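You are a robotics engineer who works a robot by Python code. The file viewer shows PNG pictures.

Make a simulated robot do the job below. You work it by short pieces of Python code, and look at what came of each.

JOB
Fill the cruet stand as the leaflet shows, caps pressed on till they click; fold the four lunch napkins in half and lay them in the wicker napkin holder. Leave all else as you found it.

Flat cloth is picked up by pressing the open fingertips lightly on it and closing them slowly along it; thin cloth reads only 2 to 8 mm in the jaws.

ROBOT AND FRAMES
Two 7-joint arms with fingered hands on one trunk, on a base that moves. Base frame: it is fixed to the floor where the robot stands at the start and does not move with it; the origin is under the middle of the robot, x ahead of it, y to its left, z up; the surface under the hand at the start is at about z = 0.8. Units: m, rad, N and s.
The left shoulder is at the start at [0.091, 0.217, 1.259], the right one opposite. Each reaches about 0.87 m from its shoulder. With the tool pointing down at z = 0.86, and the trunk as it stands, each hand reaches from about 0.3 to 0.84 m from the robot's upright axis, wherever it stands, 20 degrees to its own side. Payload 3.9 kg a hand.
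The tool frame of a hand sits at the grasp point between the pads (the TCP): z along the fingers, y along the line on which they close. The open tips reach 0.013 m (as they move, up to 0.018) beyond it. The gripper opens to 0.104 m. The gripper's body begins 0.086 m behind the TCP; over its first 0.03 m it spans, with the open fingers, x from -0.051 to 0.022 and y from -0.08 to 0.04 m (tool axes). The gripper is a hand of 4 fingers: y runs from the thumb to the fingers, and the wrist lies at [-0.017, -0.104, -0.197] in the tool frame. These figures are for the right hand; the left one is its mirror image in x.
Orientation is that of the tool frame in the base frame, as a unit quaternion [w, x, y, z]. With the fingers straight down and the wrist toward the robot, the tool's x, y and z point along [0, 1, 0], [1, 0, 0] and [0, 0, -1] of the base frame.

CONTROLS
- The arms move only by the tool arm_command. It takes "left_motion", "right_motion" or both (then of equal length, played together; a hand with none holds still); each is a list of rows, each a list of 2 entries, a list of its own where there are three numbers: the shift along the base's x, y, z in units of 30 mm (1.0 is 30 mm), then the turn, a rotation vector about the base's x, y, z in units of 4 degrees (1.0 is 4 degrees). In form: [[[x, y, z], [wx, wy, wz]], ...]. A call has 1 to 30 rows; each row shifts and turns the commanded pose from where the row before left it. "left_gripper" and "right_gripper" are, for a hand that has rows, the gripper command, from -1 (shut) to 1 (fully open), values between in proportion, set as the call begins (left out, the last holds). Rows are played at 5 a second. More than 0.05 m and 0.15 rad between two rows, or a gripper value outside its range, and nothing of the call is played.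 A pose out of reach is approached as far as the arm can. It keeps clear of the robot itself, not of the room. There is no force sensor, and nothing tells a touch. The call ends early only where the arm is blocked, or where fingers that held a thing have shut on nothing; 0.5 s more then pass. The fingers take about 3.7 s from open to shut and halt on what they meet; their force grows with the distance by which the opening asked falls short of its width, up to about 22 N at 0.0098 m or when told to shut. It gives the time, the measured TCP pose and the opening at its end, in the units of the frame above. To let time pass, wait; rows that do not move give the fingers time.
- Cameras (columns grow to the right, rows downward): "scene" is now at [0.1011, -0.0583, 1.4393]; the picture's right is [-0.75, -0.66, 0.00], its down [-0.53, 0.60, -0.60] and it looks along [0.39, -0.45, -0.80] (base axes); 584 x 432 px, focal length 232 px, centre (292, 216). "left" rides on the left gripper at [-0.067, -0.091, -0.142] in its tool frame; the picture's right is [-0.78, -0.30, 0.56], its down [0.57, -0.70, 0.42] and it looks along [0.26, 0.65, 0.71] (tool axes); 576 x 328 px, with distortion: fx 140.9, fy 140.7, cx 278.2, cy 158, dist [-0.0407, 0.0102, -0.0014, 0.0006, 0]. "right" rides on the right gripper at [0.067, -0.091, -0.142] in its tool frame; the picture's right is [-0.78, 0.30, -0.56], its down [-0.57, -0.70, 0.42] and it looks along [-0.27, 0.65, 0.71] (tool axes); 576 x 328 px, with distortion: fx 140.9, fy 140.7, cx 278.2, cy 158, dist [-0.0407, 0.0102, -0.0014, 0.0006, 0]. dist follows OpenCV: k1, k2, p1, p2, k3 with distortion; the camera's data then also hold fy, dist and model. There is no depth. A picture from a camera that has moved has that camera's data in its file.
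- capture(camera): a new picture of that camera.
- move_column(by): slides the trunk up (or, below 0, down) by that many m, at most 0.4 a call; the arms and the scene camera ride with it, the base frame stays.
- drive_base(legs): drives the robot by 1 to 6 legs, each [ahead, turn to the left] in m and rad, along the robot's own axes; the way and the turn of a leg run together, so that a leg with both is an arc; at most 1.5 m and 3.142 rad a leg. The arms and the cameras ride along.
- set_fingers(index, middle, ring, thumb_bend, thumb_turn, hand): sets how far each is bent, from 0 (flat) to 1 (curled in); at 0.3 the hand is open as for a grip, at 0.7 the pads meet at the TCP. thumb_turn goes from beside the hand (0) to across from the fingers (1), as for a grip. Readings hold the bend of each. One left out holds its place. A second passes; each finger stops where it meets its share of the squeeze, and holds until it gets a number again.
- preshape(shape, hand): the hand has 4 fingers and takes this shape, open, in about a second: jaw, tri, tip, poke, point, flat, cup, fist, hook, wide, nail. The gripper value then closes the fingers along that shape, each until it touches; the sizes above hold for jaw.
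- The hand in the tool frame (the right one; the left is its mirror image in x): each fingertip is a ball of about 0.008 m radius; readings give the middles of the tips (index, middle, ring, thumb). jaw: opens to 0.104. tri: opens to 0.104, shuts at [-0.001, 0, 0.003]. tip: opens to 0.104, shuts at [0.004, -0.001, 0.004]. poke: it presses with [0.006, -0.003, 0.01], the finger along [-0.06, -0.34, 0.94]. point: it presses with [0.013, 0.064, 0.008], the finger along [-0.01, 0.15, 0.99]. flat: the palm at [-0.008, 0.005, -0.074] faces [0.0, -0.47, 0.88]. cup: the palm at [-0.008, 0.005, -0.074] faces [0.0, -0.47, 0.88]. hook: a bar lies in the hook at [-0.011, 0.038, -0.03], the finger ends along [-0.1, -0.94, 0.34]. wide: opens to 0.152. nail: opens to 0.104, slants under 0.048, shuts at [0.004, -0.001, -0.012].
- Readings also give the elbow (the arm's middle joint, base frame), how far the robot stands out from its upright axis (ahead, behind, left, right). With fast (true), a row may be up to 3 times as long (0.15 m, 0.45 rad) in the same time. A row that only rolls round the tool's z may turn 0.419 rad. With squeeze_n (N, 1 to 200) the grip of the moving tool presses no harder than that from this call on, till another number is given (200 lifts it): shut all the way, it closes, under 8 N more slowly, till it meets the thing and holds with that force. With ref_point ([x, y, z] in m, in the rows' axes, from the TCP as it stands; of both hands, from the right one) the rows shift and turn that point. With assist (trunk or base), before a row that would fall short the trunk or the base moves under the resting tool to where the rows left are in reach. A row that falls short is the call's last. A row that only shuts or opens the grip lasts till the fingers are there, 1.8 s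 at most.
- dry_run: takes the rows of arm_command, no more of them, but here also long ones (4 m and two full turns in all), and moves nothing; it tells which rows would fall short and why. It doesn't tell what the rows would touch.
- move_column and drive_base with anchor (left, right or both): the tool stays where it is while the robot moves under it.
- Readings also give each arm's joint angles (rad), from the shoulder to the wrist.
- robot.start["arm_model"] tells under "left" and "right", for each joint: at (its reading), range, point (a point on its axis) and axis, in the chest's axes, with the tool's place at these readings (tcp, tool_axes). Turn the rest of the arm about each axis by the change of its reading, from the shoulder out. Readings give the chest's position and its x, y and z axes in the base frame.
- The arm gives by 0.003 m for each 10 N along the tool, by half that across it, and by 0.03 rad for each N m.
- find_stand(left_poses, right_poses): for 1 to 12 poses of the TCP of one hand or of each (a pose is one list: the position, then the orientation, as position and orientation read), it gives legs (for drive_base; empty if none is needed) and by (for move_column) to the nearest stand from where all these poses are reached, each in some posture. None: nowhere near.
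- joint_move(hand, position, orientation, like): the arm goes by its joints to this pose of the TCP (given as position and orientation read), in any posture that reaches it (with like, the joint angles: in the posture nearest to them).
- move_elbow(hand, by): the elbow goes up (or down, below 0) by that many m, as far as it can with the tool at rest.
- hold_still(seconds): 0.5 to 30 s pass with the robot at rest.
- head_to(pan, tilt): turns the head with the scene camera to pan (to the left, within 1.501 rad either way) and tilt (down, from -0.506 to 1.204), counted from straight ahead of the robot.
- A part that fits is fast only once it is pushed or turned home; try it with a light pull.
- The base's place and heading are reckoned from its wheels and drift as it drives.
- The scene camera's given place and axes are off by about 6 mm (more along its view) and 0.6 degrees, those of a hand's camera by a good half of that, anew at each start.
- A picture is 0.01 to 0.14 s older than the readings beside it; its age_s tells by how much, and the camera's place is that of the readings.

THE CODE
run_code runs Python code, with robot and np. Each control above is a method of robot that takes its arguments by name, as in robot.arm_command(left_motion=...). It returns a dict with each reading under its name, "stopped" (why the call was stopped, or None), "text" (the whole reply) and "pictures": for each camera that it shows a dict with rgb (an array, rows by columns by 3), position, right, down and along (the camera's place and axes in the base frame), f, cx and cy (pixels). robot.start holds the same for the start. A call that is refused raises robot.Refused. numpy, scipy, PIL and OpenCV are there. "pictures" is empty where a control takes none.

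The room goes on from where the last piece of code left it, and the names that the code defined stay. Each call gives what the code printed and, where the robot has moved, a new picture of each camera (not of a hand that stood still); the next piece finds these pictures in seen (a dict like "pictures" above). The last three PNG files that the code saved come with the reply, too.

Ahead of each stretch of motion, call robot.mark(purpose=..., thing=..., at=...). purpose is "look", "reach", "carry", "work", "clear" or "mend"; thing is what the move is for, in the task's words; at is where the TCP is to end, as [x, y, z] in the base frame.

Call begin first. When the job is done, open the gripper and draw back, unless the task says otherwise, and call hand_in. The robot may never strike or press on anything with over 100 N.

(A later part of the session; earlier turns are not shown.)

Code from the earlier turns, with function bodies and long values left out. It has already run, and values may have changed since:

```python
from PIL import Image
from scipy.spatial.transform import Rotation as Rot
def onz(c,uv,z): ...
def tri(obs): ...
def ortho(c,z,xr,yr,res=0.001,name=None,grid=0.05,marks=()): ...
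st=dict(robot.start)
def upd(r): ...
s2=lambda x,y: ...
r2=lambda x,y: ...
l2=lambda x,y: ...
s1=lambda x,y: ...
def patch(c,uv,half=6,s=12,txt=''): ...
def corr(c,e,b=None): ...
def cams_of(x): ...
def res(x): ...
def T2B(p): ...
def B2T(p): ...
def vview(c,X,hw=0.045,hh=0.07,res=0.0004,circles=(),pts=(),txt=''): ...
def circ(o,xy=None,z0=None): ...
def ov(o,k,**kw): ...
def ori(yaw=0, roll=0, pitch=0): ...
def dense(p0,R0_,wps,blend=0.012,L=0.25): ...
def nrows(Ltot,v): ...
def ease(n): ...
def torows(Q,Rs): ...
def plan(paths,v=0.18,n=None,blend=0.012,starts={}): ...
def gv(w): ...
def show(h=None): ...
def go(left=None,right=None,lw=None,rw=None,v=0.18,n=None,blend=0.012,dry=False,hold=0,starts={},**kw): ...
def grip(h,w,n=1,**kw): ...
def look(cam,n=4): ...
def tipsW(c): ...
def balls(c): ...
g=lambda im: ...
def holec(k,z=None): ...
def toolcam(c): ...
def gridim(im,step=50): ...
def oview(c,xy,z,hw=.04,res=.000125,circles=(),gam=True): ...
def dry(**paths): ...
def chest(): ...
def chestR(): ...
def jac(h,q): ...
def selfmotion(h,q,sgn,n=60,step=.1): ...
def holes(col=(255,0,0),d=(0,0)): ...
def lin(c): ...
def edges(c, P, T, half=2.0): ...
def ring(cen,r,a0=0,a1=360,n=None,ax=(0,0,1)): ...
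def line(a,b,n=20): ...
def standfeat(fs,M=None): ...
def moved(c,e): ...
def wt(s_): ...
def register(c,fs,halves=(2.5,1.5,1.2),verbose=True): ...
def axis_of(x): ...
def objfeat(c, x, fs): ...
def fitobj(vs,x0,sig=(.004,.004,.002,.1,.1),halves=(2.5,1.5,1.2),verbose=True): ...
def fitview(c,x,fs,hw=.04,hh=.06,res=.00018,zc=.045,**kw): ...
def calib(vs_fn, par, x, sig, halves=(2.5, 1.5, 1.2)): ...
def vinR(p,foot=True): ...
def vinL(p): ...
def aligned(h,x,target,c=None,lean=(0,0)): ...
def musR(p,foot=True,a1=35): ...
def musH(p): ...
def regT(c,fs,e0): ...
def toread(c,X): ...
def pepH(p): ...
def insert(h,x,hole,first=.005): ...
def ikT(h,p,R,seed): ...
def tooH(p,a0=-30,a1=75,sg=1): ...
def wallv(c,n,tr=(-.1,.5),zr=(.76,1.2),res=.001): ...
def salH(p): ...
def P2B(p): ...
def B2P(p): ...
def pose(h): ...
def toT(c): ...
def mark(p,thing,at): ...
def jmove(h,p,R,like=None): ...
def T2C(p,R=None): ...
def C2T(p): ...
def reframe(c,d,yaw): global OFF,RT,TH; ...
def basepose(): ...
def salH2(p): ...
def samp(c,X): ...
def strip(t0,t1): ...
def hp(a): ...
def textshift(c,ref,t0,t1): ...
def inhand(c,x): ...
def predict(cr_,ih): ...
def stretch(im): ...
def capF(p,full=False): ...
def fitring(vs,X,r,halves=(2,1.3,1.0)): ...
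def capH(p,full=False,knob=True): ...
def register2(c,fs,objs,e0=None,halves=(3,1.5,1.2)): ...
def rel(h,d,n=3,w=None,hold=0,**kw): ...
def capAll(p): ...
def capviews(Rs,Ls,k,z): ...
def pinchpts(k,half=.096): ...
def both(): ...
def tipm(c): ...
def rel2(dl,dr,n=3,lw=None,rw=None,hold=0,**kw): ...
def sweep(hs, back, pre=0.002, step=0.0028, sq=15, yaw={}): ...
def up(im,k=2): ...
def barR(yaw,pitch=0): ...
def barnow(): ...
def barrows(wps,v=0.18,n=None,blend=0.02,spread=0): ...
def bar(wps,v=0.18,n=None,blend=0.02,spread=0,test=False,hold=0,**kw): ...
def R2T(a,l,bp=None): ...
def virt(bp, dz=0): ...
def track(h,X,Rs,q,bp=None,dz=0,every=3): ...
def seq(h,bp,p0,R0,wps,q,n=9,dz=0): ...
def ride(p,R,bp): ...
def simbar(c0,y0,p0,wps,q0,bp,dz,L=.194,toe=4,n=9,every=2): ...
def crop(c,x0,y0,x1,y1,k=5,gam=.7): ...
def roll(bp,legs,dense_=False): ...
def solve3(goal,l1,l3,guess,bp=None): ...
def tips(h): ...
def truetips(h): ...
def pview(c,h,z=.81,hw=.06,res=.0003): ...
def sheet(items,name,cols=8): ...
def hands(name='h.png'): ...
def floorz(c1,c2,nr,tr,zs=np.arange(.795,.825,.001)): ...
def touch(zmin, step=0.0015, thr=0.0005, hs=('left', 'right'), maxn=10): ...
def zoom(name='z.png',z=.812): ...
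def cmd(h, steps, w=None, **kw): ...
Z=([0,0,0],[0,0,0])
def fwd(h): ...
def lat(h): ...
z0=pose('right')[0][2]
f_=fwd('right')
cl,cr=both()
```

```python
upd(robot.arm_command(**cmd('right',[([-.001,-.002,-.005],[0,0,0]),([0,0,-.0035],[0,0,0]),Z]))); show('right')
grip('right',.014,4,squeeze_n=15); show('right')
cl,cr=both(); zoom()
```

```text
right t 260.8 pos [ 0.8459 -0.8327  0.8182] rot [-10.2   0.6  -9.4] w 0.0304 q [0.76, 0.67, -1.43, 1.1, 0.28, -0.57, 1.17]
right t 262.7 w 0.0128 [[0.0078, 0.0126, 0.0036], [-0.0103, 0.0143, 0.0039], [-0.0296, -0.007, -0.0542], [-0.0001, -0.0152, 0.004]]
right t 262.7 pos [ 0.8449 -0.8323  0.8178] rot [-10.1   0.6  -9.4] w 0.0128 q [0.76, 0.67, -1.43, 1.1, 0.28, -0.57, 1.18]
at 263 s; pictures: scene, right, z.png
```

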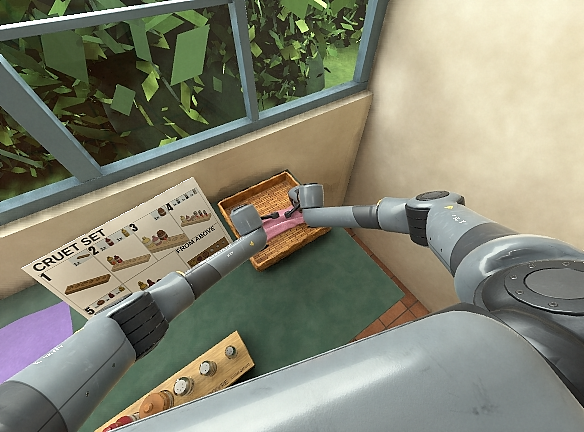

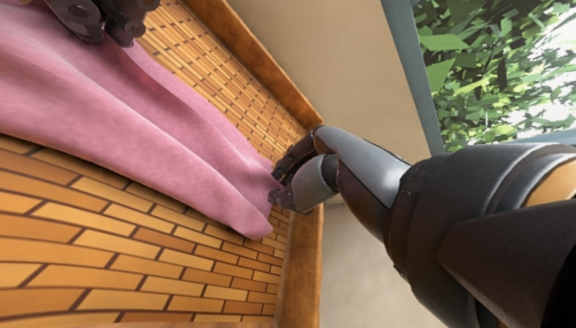

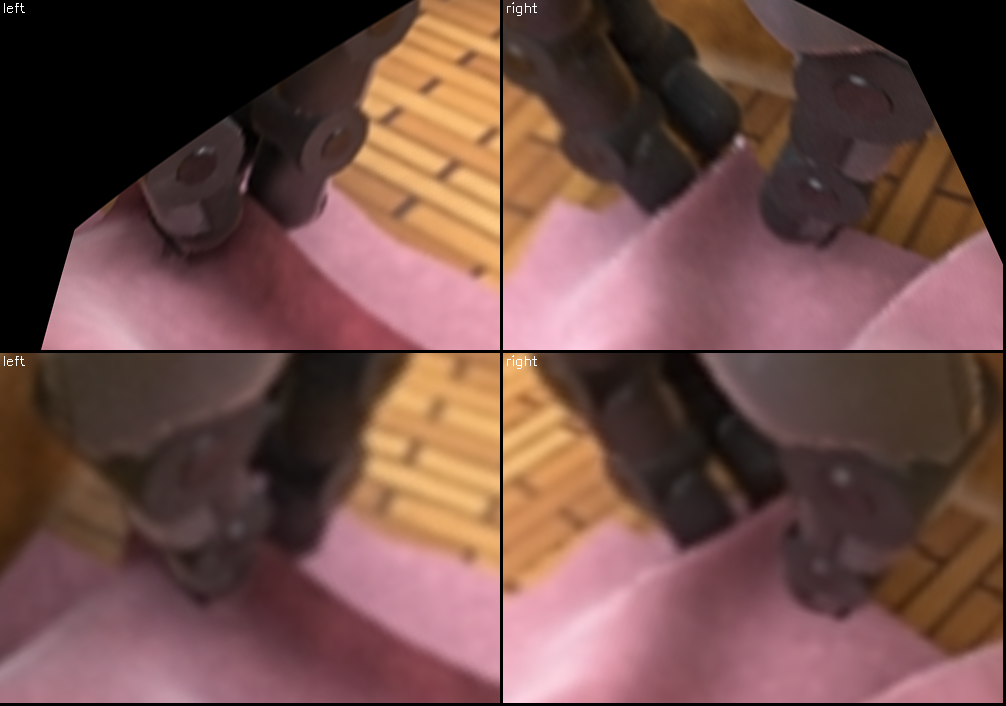

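```python
grip('right',0,5,squeeze_n=22); show()
print(np.linalg.norm(pose('left')[0]-pose('right')[0]))
go(left=[((.885,-.625,.875),ori(-5))],right=[((.868,-.832,.871),ori(-5,0,0))],v=.08,hold=1)
cl,cr=both(); hands()
```

```text
right t 265.2 w 0.0 [[0.0069, 0.0042, 0.005], [-0.0106, 0.0045, 0.0053], [-0.0308, -0.0051, -0.0643], [-0.0014, -0.0102, 0.0037]]
left t 265.2 pos [ 0.885  -0.6256  0.8276] rot [-0.  -0.3 -9.8] w 0.0 q [0.68, 0.1, -1.14, 0.89, 0.01, -0.96, 1.44]
right t 265.2 pos [ 0.8451 -0.8322  0.8182] rot [-10.1   0.7  -9.4] w 0.0 q [0.76, 0.67, -1.43, 1.1, 0.28, -0.57, 1.17]
0.21058338016092323
left t 266.6 pos [ 0.886  -0.6254  0.8746] rot [-0.1 -0.1 -5.1] w 0.0 q [0.69, 0.16, -1.1, 1.08, 0.04, -1.14, 1.46]
right t 266.6 pos [ 0.868  -0.8328  0.8694] rot [ 0.  -0.2 -5.1] w 0.0 q [0.9, 0.79, -1.51, 1.21, 0.67, -0.42, 0.98]
at 267 s; pictures: scene, right, left, h.png
```

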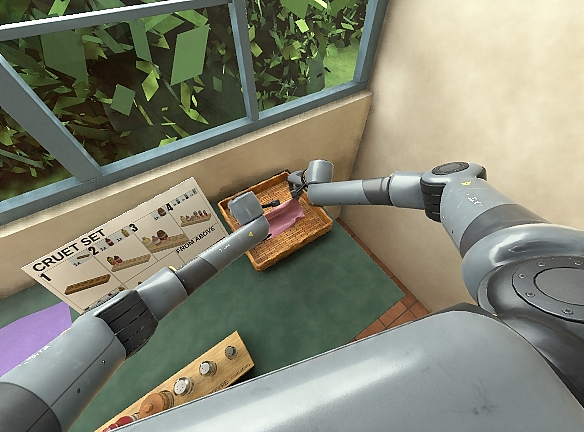

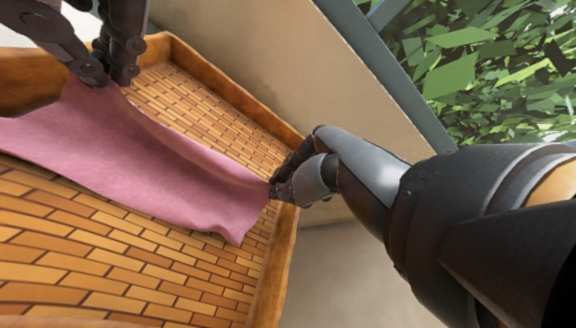

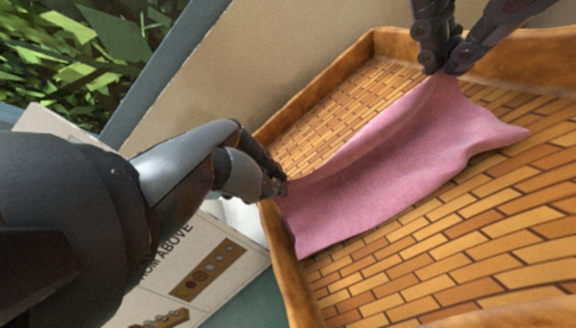

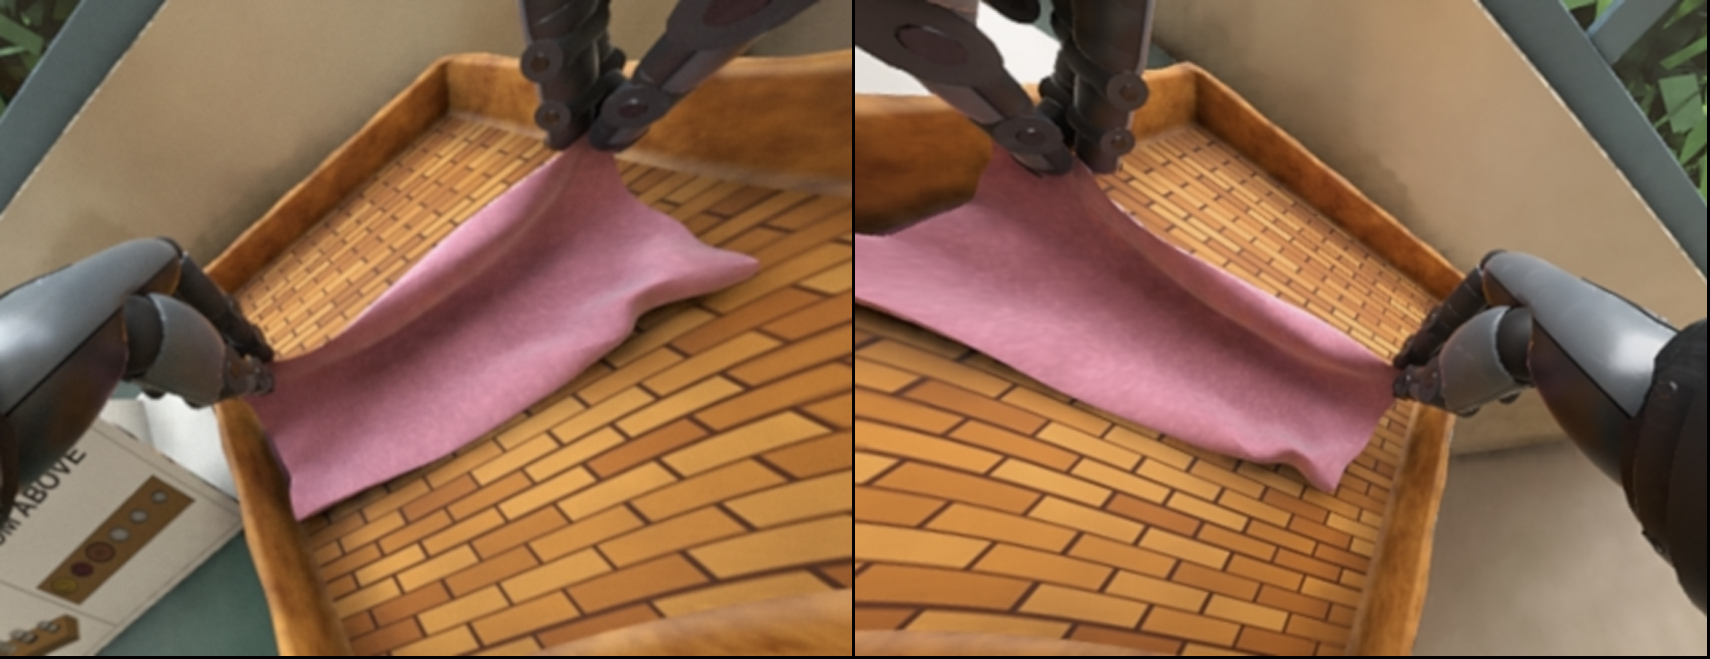

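```python
bar([((.89,-.732,.97),-3,-3),((.965,-.735,1.06),-1.7,-8)],v=.14,spread=.002,hold=2)
cs=look('scene',4); cl,cr=both(); hands()
Image.fromarray(crop(cs,200,120,370,280,6,.9)).save('s.png')
```

```text
left t 269.6 pos [ 0.9673 -0.6297  1.062 ] rot [-0.2 -7.4 -1.9] w 0.0 q [0.9, 0.24, -0.9, 1.26, 0.1, -1.4, 1.3]
right t 269.6 pos [ 0.9629 -0.8398  1.0569] rot [-0.3 -7.8 -1.9] w 0.0 q [1.24, 0.89, -1.51, 1.29, 1.04, -0.5, 0.73]
bar (array([ 0.96508742, -0.73472271,  1.05945   ]), np.float64(-1.2106485239772895), np.float64(-7.6128144824822845), np.float64(0.21022107411008997))
at 271 s; pictures: scene, right, left, h.png, s.png
```

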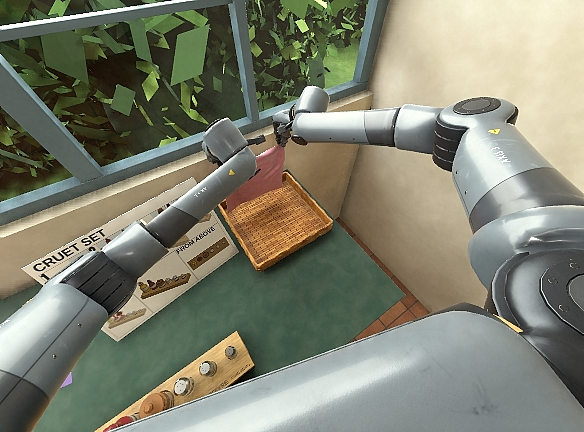

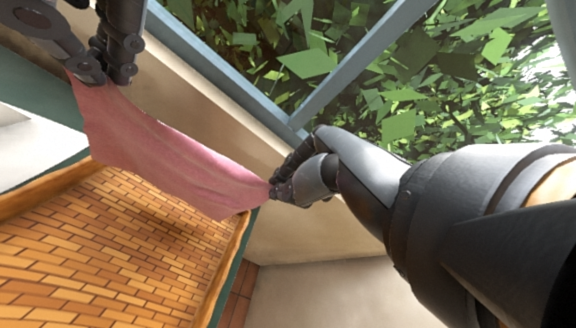

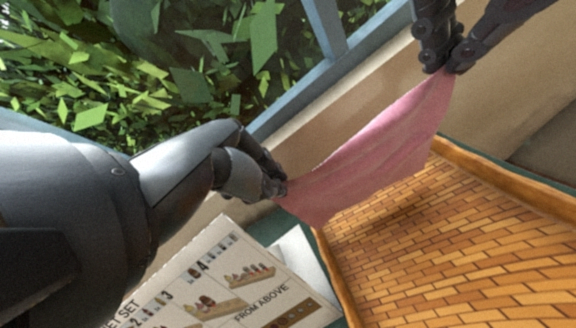

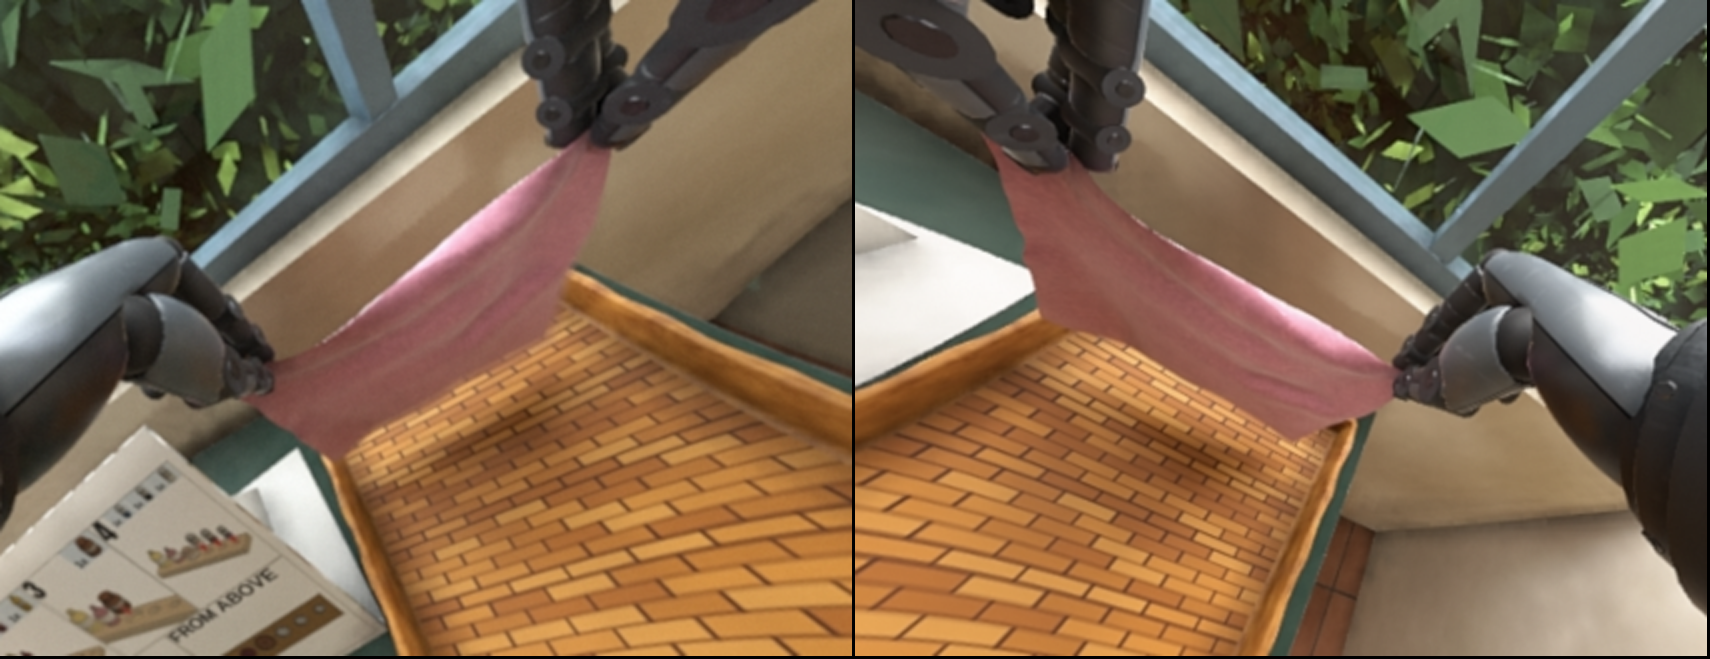

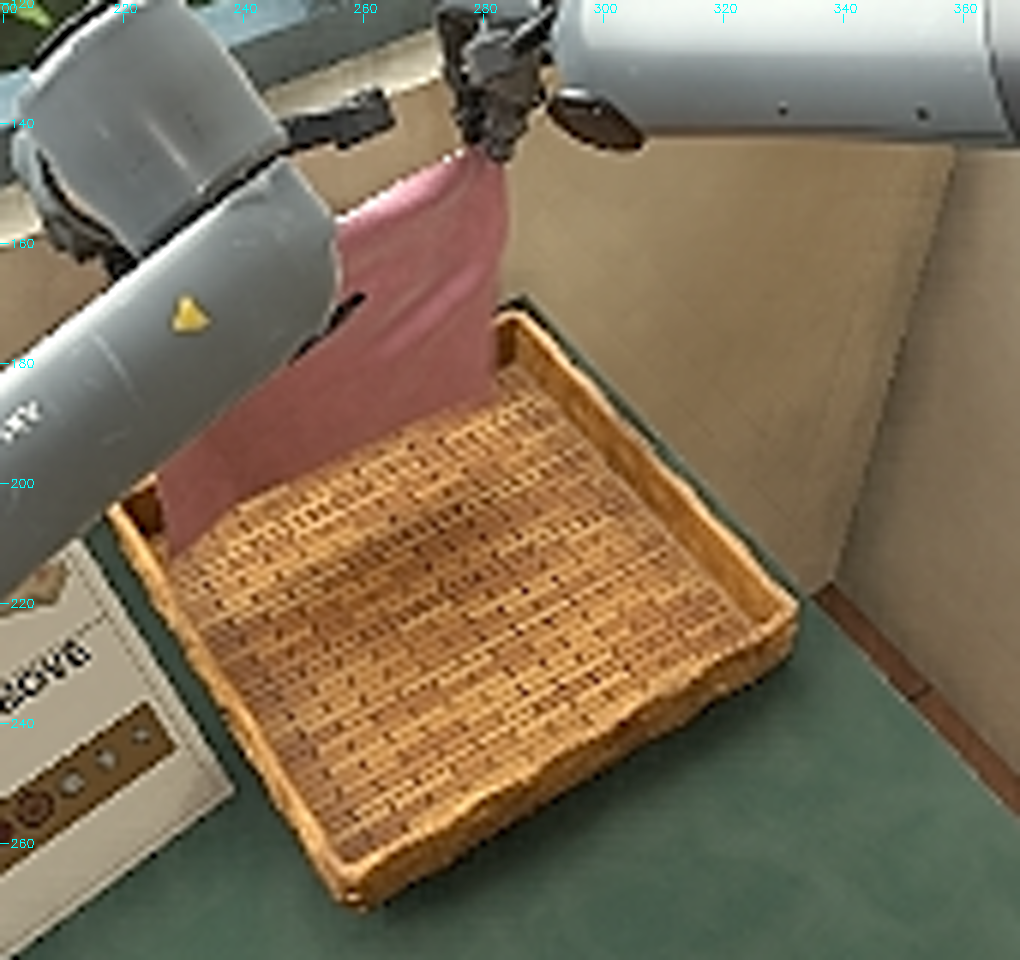

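```python
A=lambda *a:np.array(a,float)
print(tri([(cl,A(320,229)),(cr,A(95,159)),(cs,A(227.5,212.5))]))
print(tri([(cl,A(423.5,166.5)),(cr,A(221,220)),(cs,A(282.5,185.5))]))
```

```text
(array([ 0.9674, -0.5889,  0.8561]), [array([-1.3,  0.3]), array([ 1.3, -0.4]), array([0.9, 0.2])])
(array([ 0.9756, -0.8377,  0.8396]), [array([ 2. , -0.5]), array([ 0.1, -0.4]), array([-0.5,  0.3])])
at 271 s; pictures: none, as the robot has not moved
```

```python
def barrows(wps,v=0.18,n=None,blend=0.02,spread=0,ex=None):
    c0,y0,p0,L=barnow(); R0=barR(y0,p0)
    s,Q,sl=dense(c0,R0,[(np.array(w[0],float),barR(w[1],w[2])) for w in wps],blend)
    n=n or nrows(s[-1],v)
    while True:
        u=ease(n); ss=np.clip(u*s[-1],0,sl.times[-1]); C=np.stack([np.interp(ss,s,Q[:,k]) for k in range(3)],-1); RR=sl(ss); out={}; P={}
        u1=np.clip(ss/sl.times[1],0,1)
        for h,sg in(('left',1),('right',-1)):
            p,R=pose(h); o=R0.T@(p-c0); Ro=Rot.from_matrix(R0.T@R)
            X=C+RR.apply(o[None]+np.outer(u,[0,sg*spread/2,0]))
            if EX.get(h) is not None: X=X+np.outer(u1,EX[h])
            out[h]=torows(X,RR*Ro); P[h]=(X,RR*Ro)
        if all(np.linalg.norm(r[0])*.03<.049 and np.linalg.norm(r[1])*np.radians(4)<.145 for rows in out.values() for r in rows): return out,P
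        n+=1
EX={}
def barx(wps,dz=0,**kw):
    # dz: left hand higher than the right by that much more, made up by the first waypoint
    EX.update(left=[0,0,dz/2],right=[0,0,-dz/2])
    try: return bar(wps,**kw)
    finally: EX.clear()
mark('work','pink napkin',(.87,-.735,.90))
barx([((1.0,-.739,1.035),-1.5,-8),((.98,-.738,1.012),-1.5,-6),((.87,-.735,.90),-1.5,0)],dz=-.012,v=.1,blend=.008,hold=1)
cs=look('scene',4); cl,cr=both(); hands()
Image.fromarray(crop(cs,200,120,370,280,6,.9)).save('s.png')
```

```text
left t 274.2 pos [ 0.873  -0.6304  0.8969] rot [-0.1  0.1 -2.2] w 0.0 q [0.67, 0.14, -1.05, 1.16, 0.0, -1.26, 1.47]
right t 274.2 pos [ 0.8668 -0.8402  0.904 ] rot [-0.2 -0.1 -1.8] w 0.0 q [0.96, 0.89, -1.52, 1.32, 0.78, -0.43, 0.87]
bar (array([ 0.86988384, -0.73534016,  0.90045   ]), np.float64(-1.7059635143765566), np.float64(-0.0294111898708664), np.float64(0.21000811889067533))
at 274 s; pictures: scene, right, left, h.png, s.png
```

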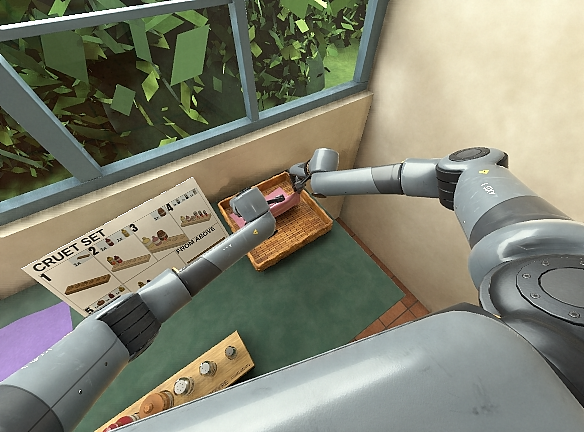

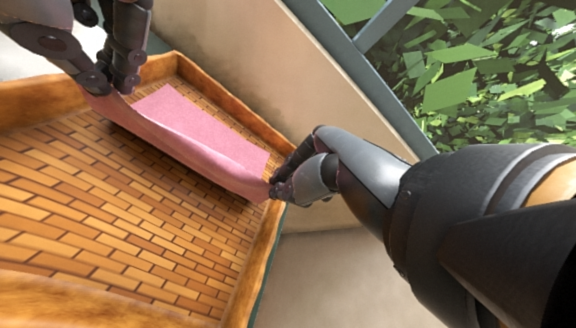

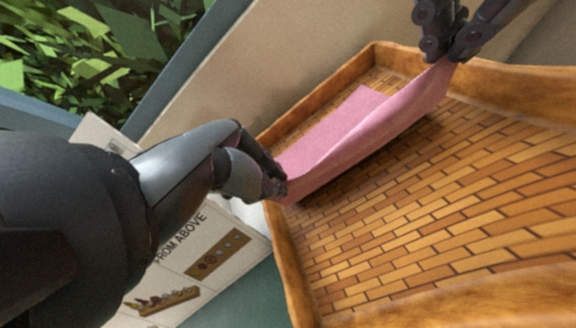

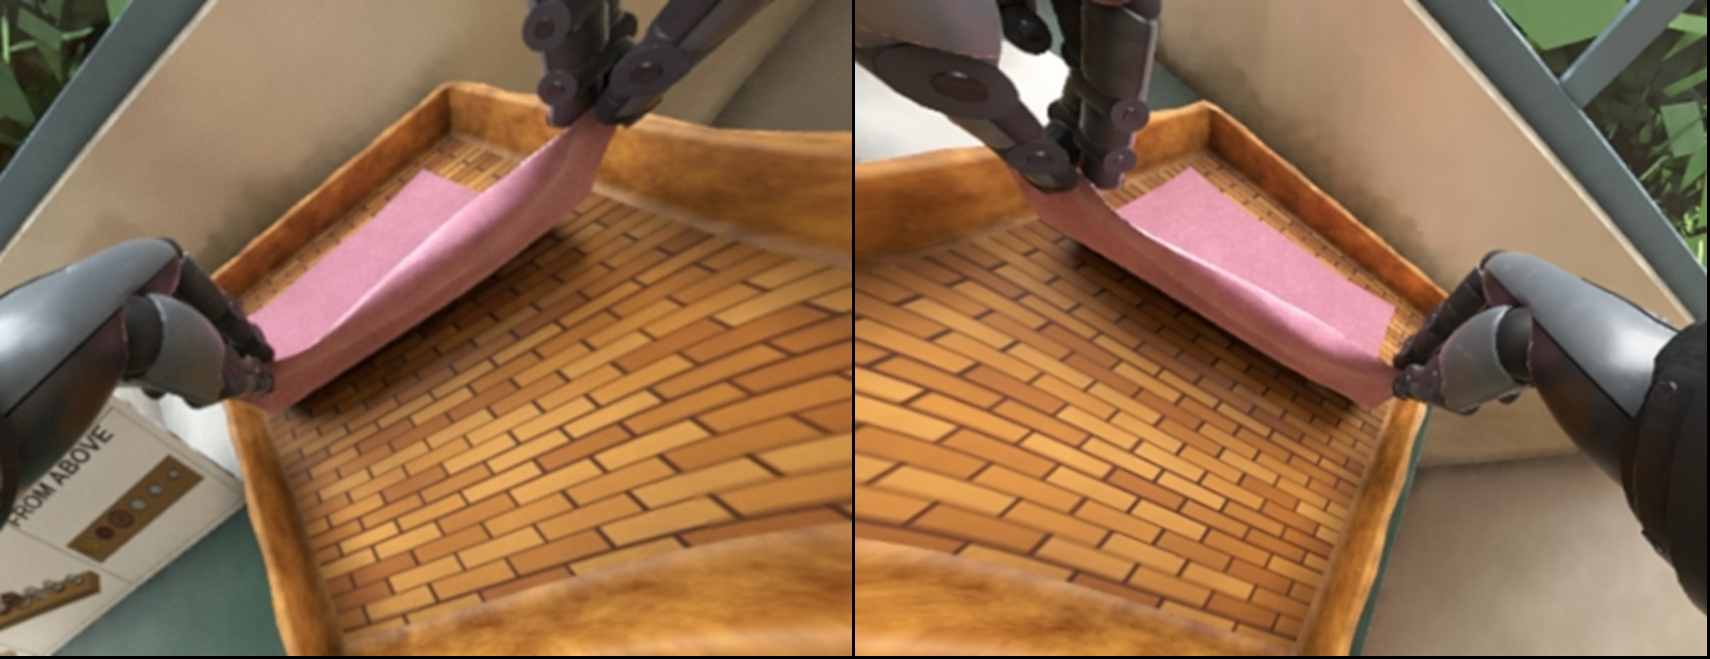

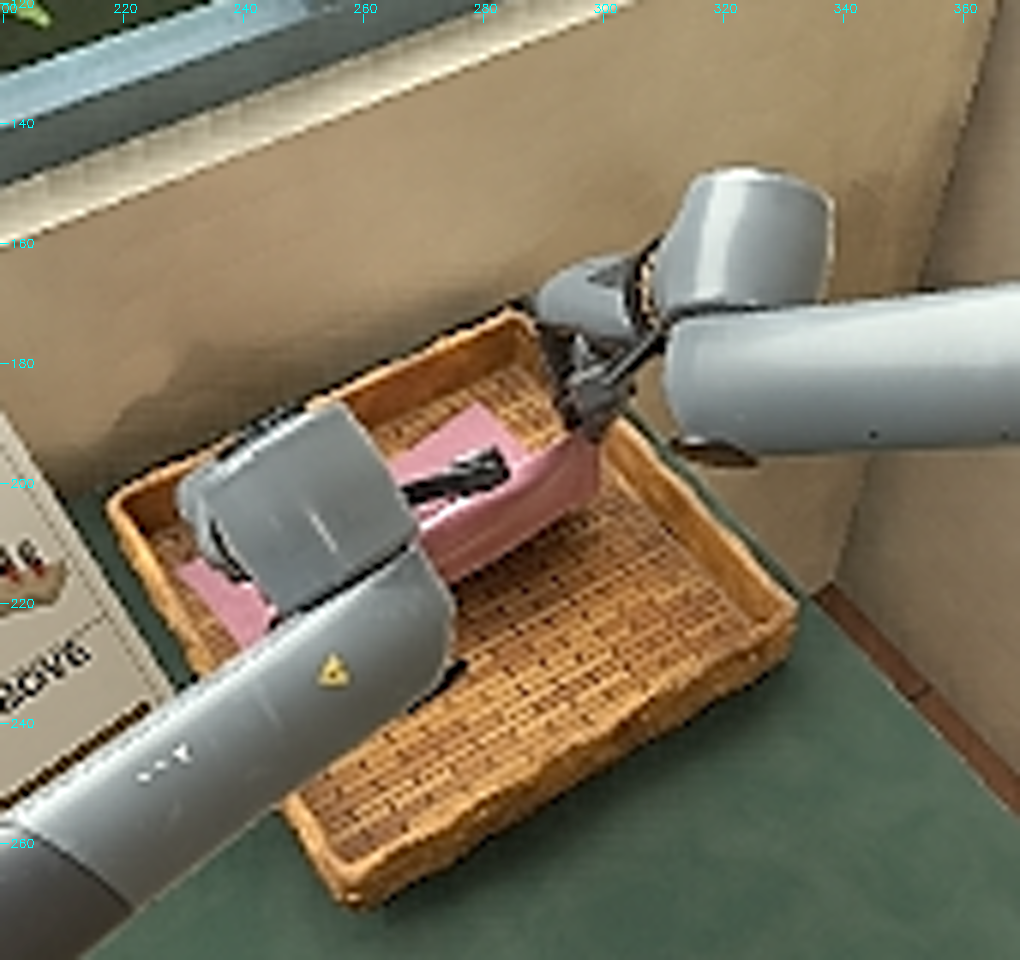

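```python
print(onz(cr,A(168.5,84),.81),onz(cr,A(269.5,153.5),.81),onz(cl,A(362.5,84.5),.81),onz(cs,A(228.5,214.5),.81),onz(cs,A(279,186.5),.81))
def bview(z=.81,res=.0006,nr=(.76,1.05),cams=None): sheet([ortho(c,z,nr,(-.90,-.55),res,grid=.05) for c in(cams or(cs,cl,cr))],'o.png',3)
bview()
```

```text
[ 0.99226149 -0.59998427  0.81      ] [ 0.99663774 -0.841749    0.81      ] [ 1.00165887 -0.83783703  0.81      ] [ 0.99579199 -0.59257774  0.81      ] [ 1.00315268 -0.8396314   0.81      ]
at 274 s; pictures: o.png
```

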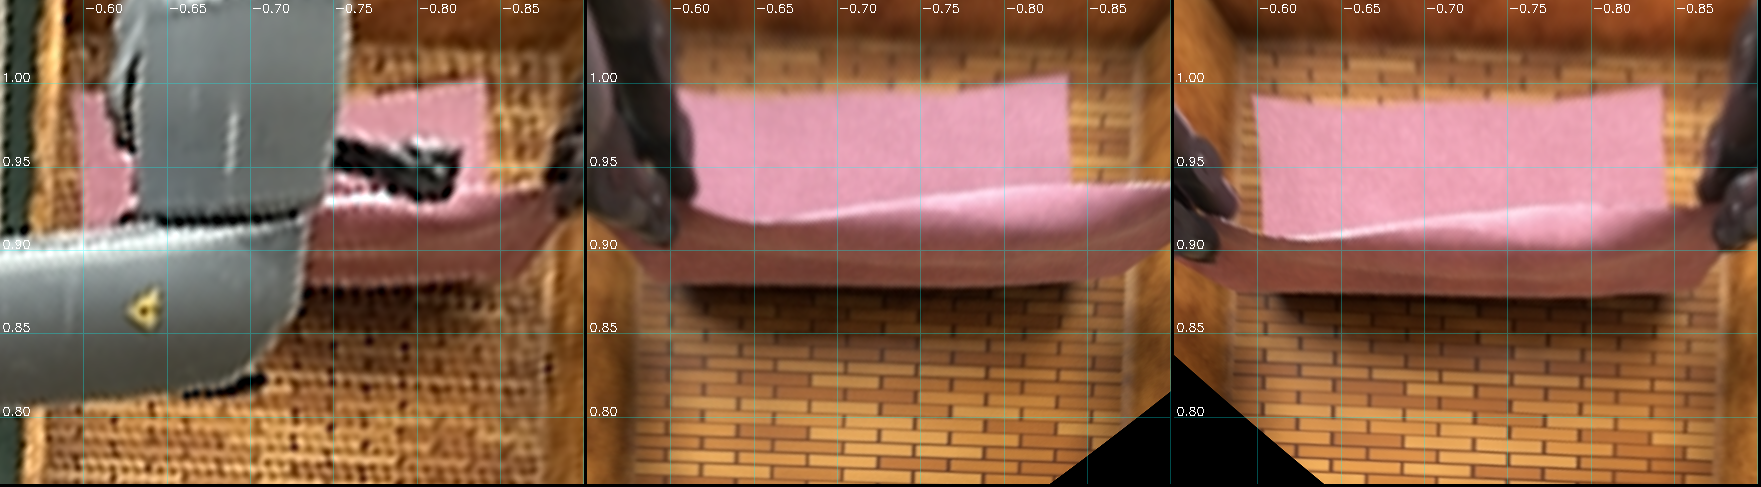

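```python
mark('work','pink napkin',(.953,-.724,.835))
barx([((.905,-.731,.888),0,0),((.937,-.726,.862),1.5,0),((.952,-.724,.835),2,0)],dz=.011,v=.07,blend=.008,hold=1)
cs=look('scene',4); cl,cr=both(); hands(); bview(.813)
```

```text
DRY 10 right hand would fall short: row 8, 9, 10 (row 8: the arm is stretched; short by 0.014 m and 0.0 rad; the last pose is in reach with the trunk moved by -0.05 m; with assist the robot looks for a place from which the rows are in reach)
left fingertips at the last pose, as now bent (base frame): [[0.693, -0.909, 0.832], [0.697, -0.891, 0.832], [0.694, -0.87, 0.901], [0.68, -0.896, 0.833]]
right fingertips at the last pose, as now bent (base frame): [[0.633, -1.095, 0.829], [0.627, -1.111, 0.828], [0.614, -1.127, 0.897], [0.618, -1.097, 0.829]]
Traceback (most recent call last):
  File "code146", line 2, in <module>
    barx([((.905,-.731,.888),0,0),((.937,-.726,.862),1.5,0),((.952,-.724,.835),2,0)],dz=.011,v=.07,blend=.008,hold=1)
    ~~~~^^^^^^^^^^^^^^^^^^^^^^^^^^^^^^^^^^^^^^^^^^^^^^^^^^^^^^^^^^^^^^^^^^^^^^^^^^^^^^^^^^^^^^^^^^^^^^^^^^^^^^^^^^^^^
  File "code144", line 19, in barx
    try: return bar(wps,**kw)
                ~~~^^^^^^^^^^
  File "code112", line 24, in bar
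    if not test: raise RuntimeError('would fall short')
                 ^^^^^^^^^^^^^^^^^^^^^^^^^^^^^^^^^^^^^^
RuntimeError: would fall short
at 274 s; pictures: scene
```

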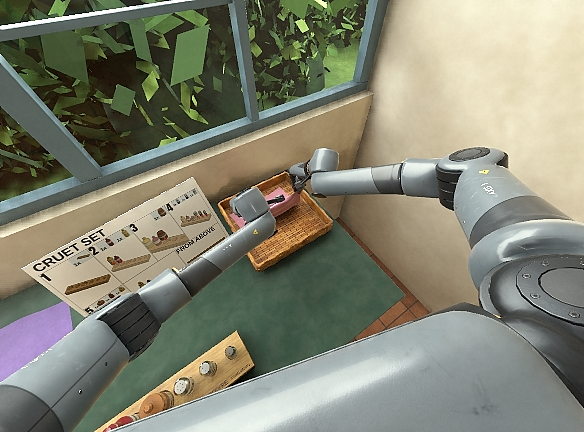

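```python
upd(robot.move_column(by=-.07,anchor='both')); show(); print(B2P(st['left_elbow']))
barx([((.905,-.731,.888),0,0),((.937,-.726,.862),1.5,0),((.952,-.724,.835),2,0)],dz=.011,v=.07,blend=.008,hold=1)
cs=look('scene',4); cl,cr=both(); hands(); bview(.813)
```

```text
left t 275.8 pos [ 0.8735 -0.6304  0.8973] rot [-0.1  0.1 -2.2] w 0.0 q [0.7, 0.2, -0.99, 1.36, 0.06, -1.43, 1.4]
right t 275.8 pos [ 0.8664 -0.8397  0.9047] rot [-0.2 -0.1 -1.8] w 0.0 q [1.06, 1.03, -1.52, 1.52, 0.87, -0.52, 0.86]
[ 0.64128144 -0.28564761  1.085     ]
left t 278.3 pos [ 0.9477 -0.6196  0.8375] rot [-0.   0.2  1.6] w 0.0 q [0.82, 0.1, -0.99, 0.88, 0.11, -1.14, 1.42]
right t 278.3 pos [ 0.9555 -0.8279  0.8321] rot [ 0.1 -0.1  1.8] w 0.0 q [1.11, 0.46, -1.5, 0.66, 1.49, -0.43, 0.13]
bar (array([ 0.95158695, -0.7237871 ,  0.8348    ]), np.float64(2.161848955049581), np.float64(0.04607817989676258), np.float64(0.20854066749677397))
at 279 s; pictures: scene, right, left, h.png, o.png
```

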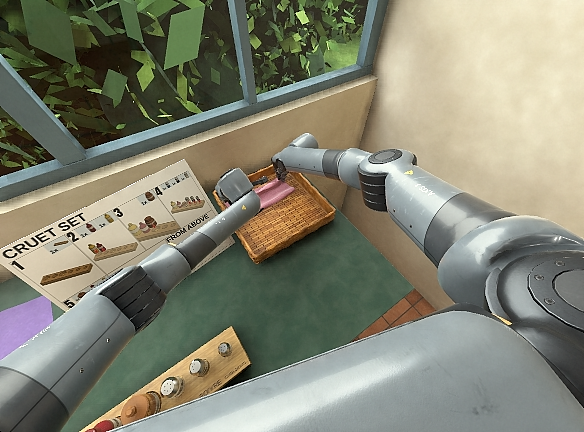

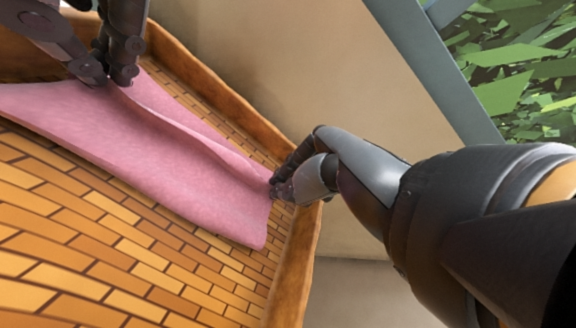

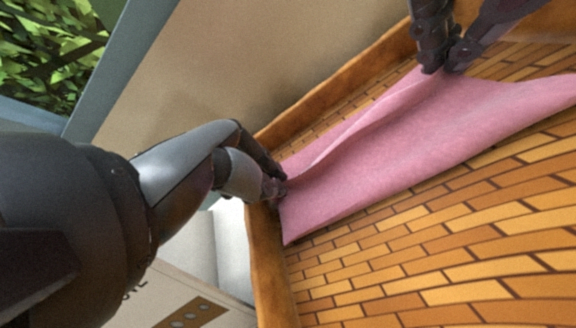

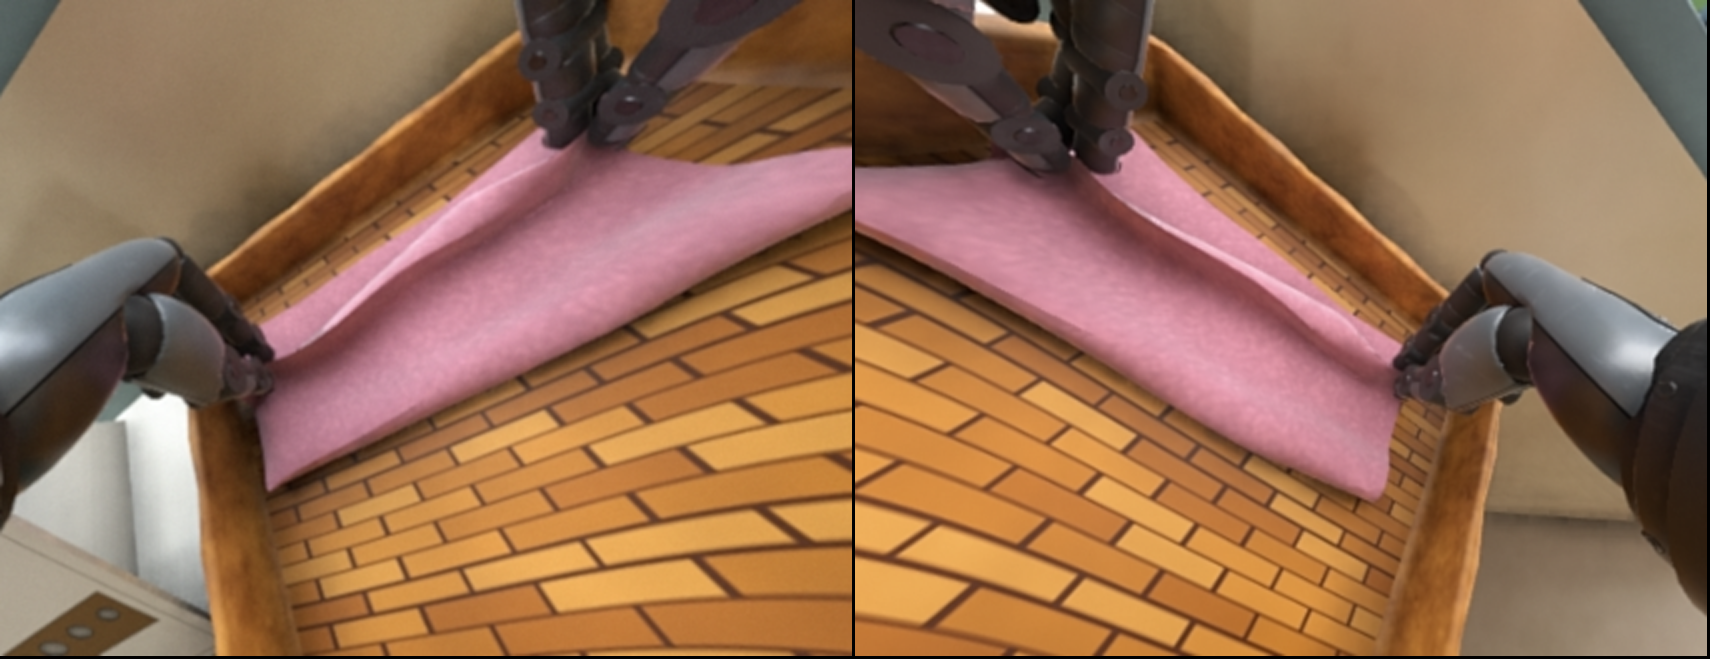

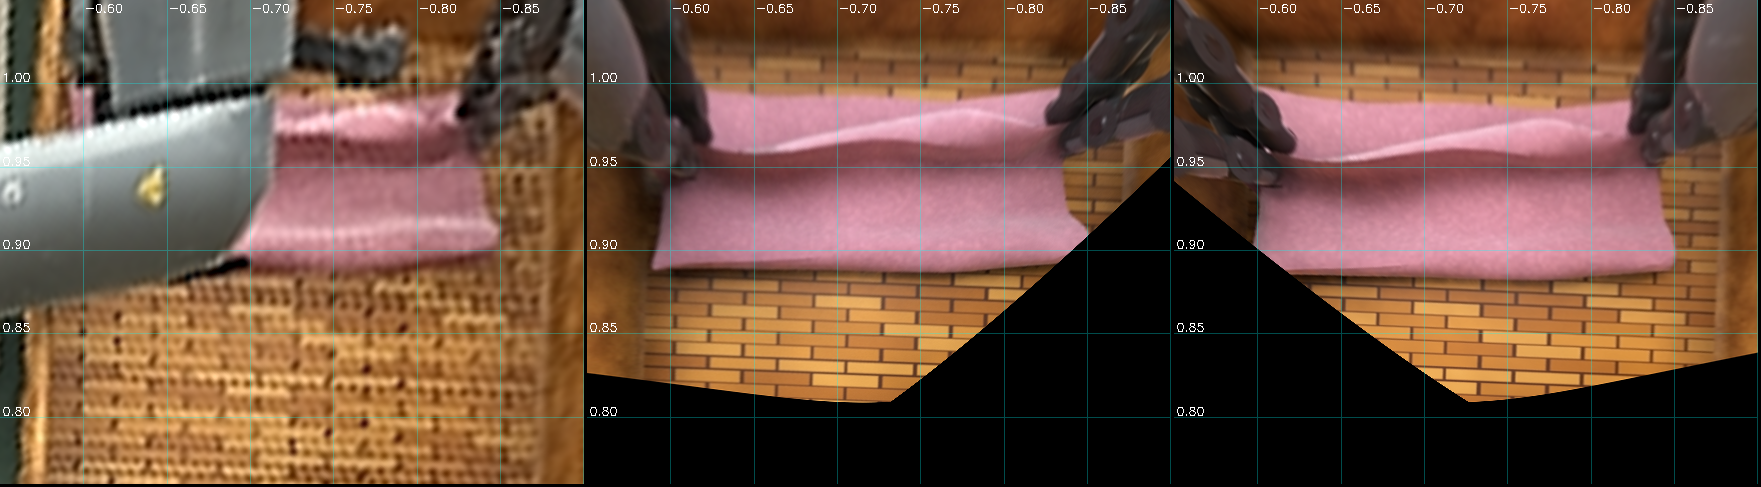

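```python
mark('clear','pink napkin',(.93,-.724,.92))
rel2([-.002,0,-.003],[-.002,0,-.003],n=1,lw=.045,rw=.045,hold=7)
cl,cr=both(); hands('h0.png')
bar([((.948,-.724,.865),2,-2),((.90,-.724,.93),0,-8)],v=.15)
cs=look('scene',4); cl,cr=both(); hands(); bview(.813)
```

```text
left t 281.8 pos [ 0.8997 -0.6189  0.932 ] rot [ 0.2 -8.1 -0.8] w 0.0448 q [0.72, 0.25, -0.99, 1.42, -0.05, -1.45, 1.43]
right t 281.8 pos [ 0.8991 -0.8286  0.9282] rot [-0.1 -8.3 -0.8] w 0.0432 q [1.02, 1.0, -1.45, 1.5, 0.67, -0.45, 0.98]
bar (array([ 0.8994174, -0.72377  ,  0.9301   ]), np.float64(-0.15222778611986754), np.float64(-8.224856945408149), np.float64(0.2097337359606222))
at 282 s; pictures: scene, right, left, h0.png, h.png, o.png
```

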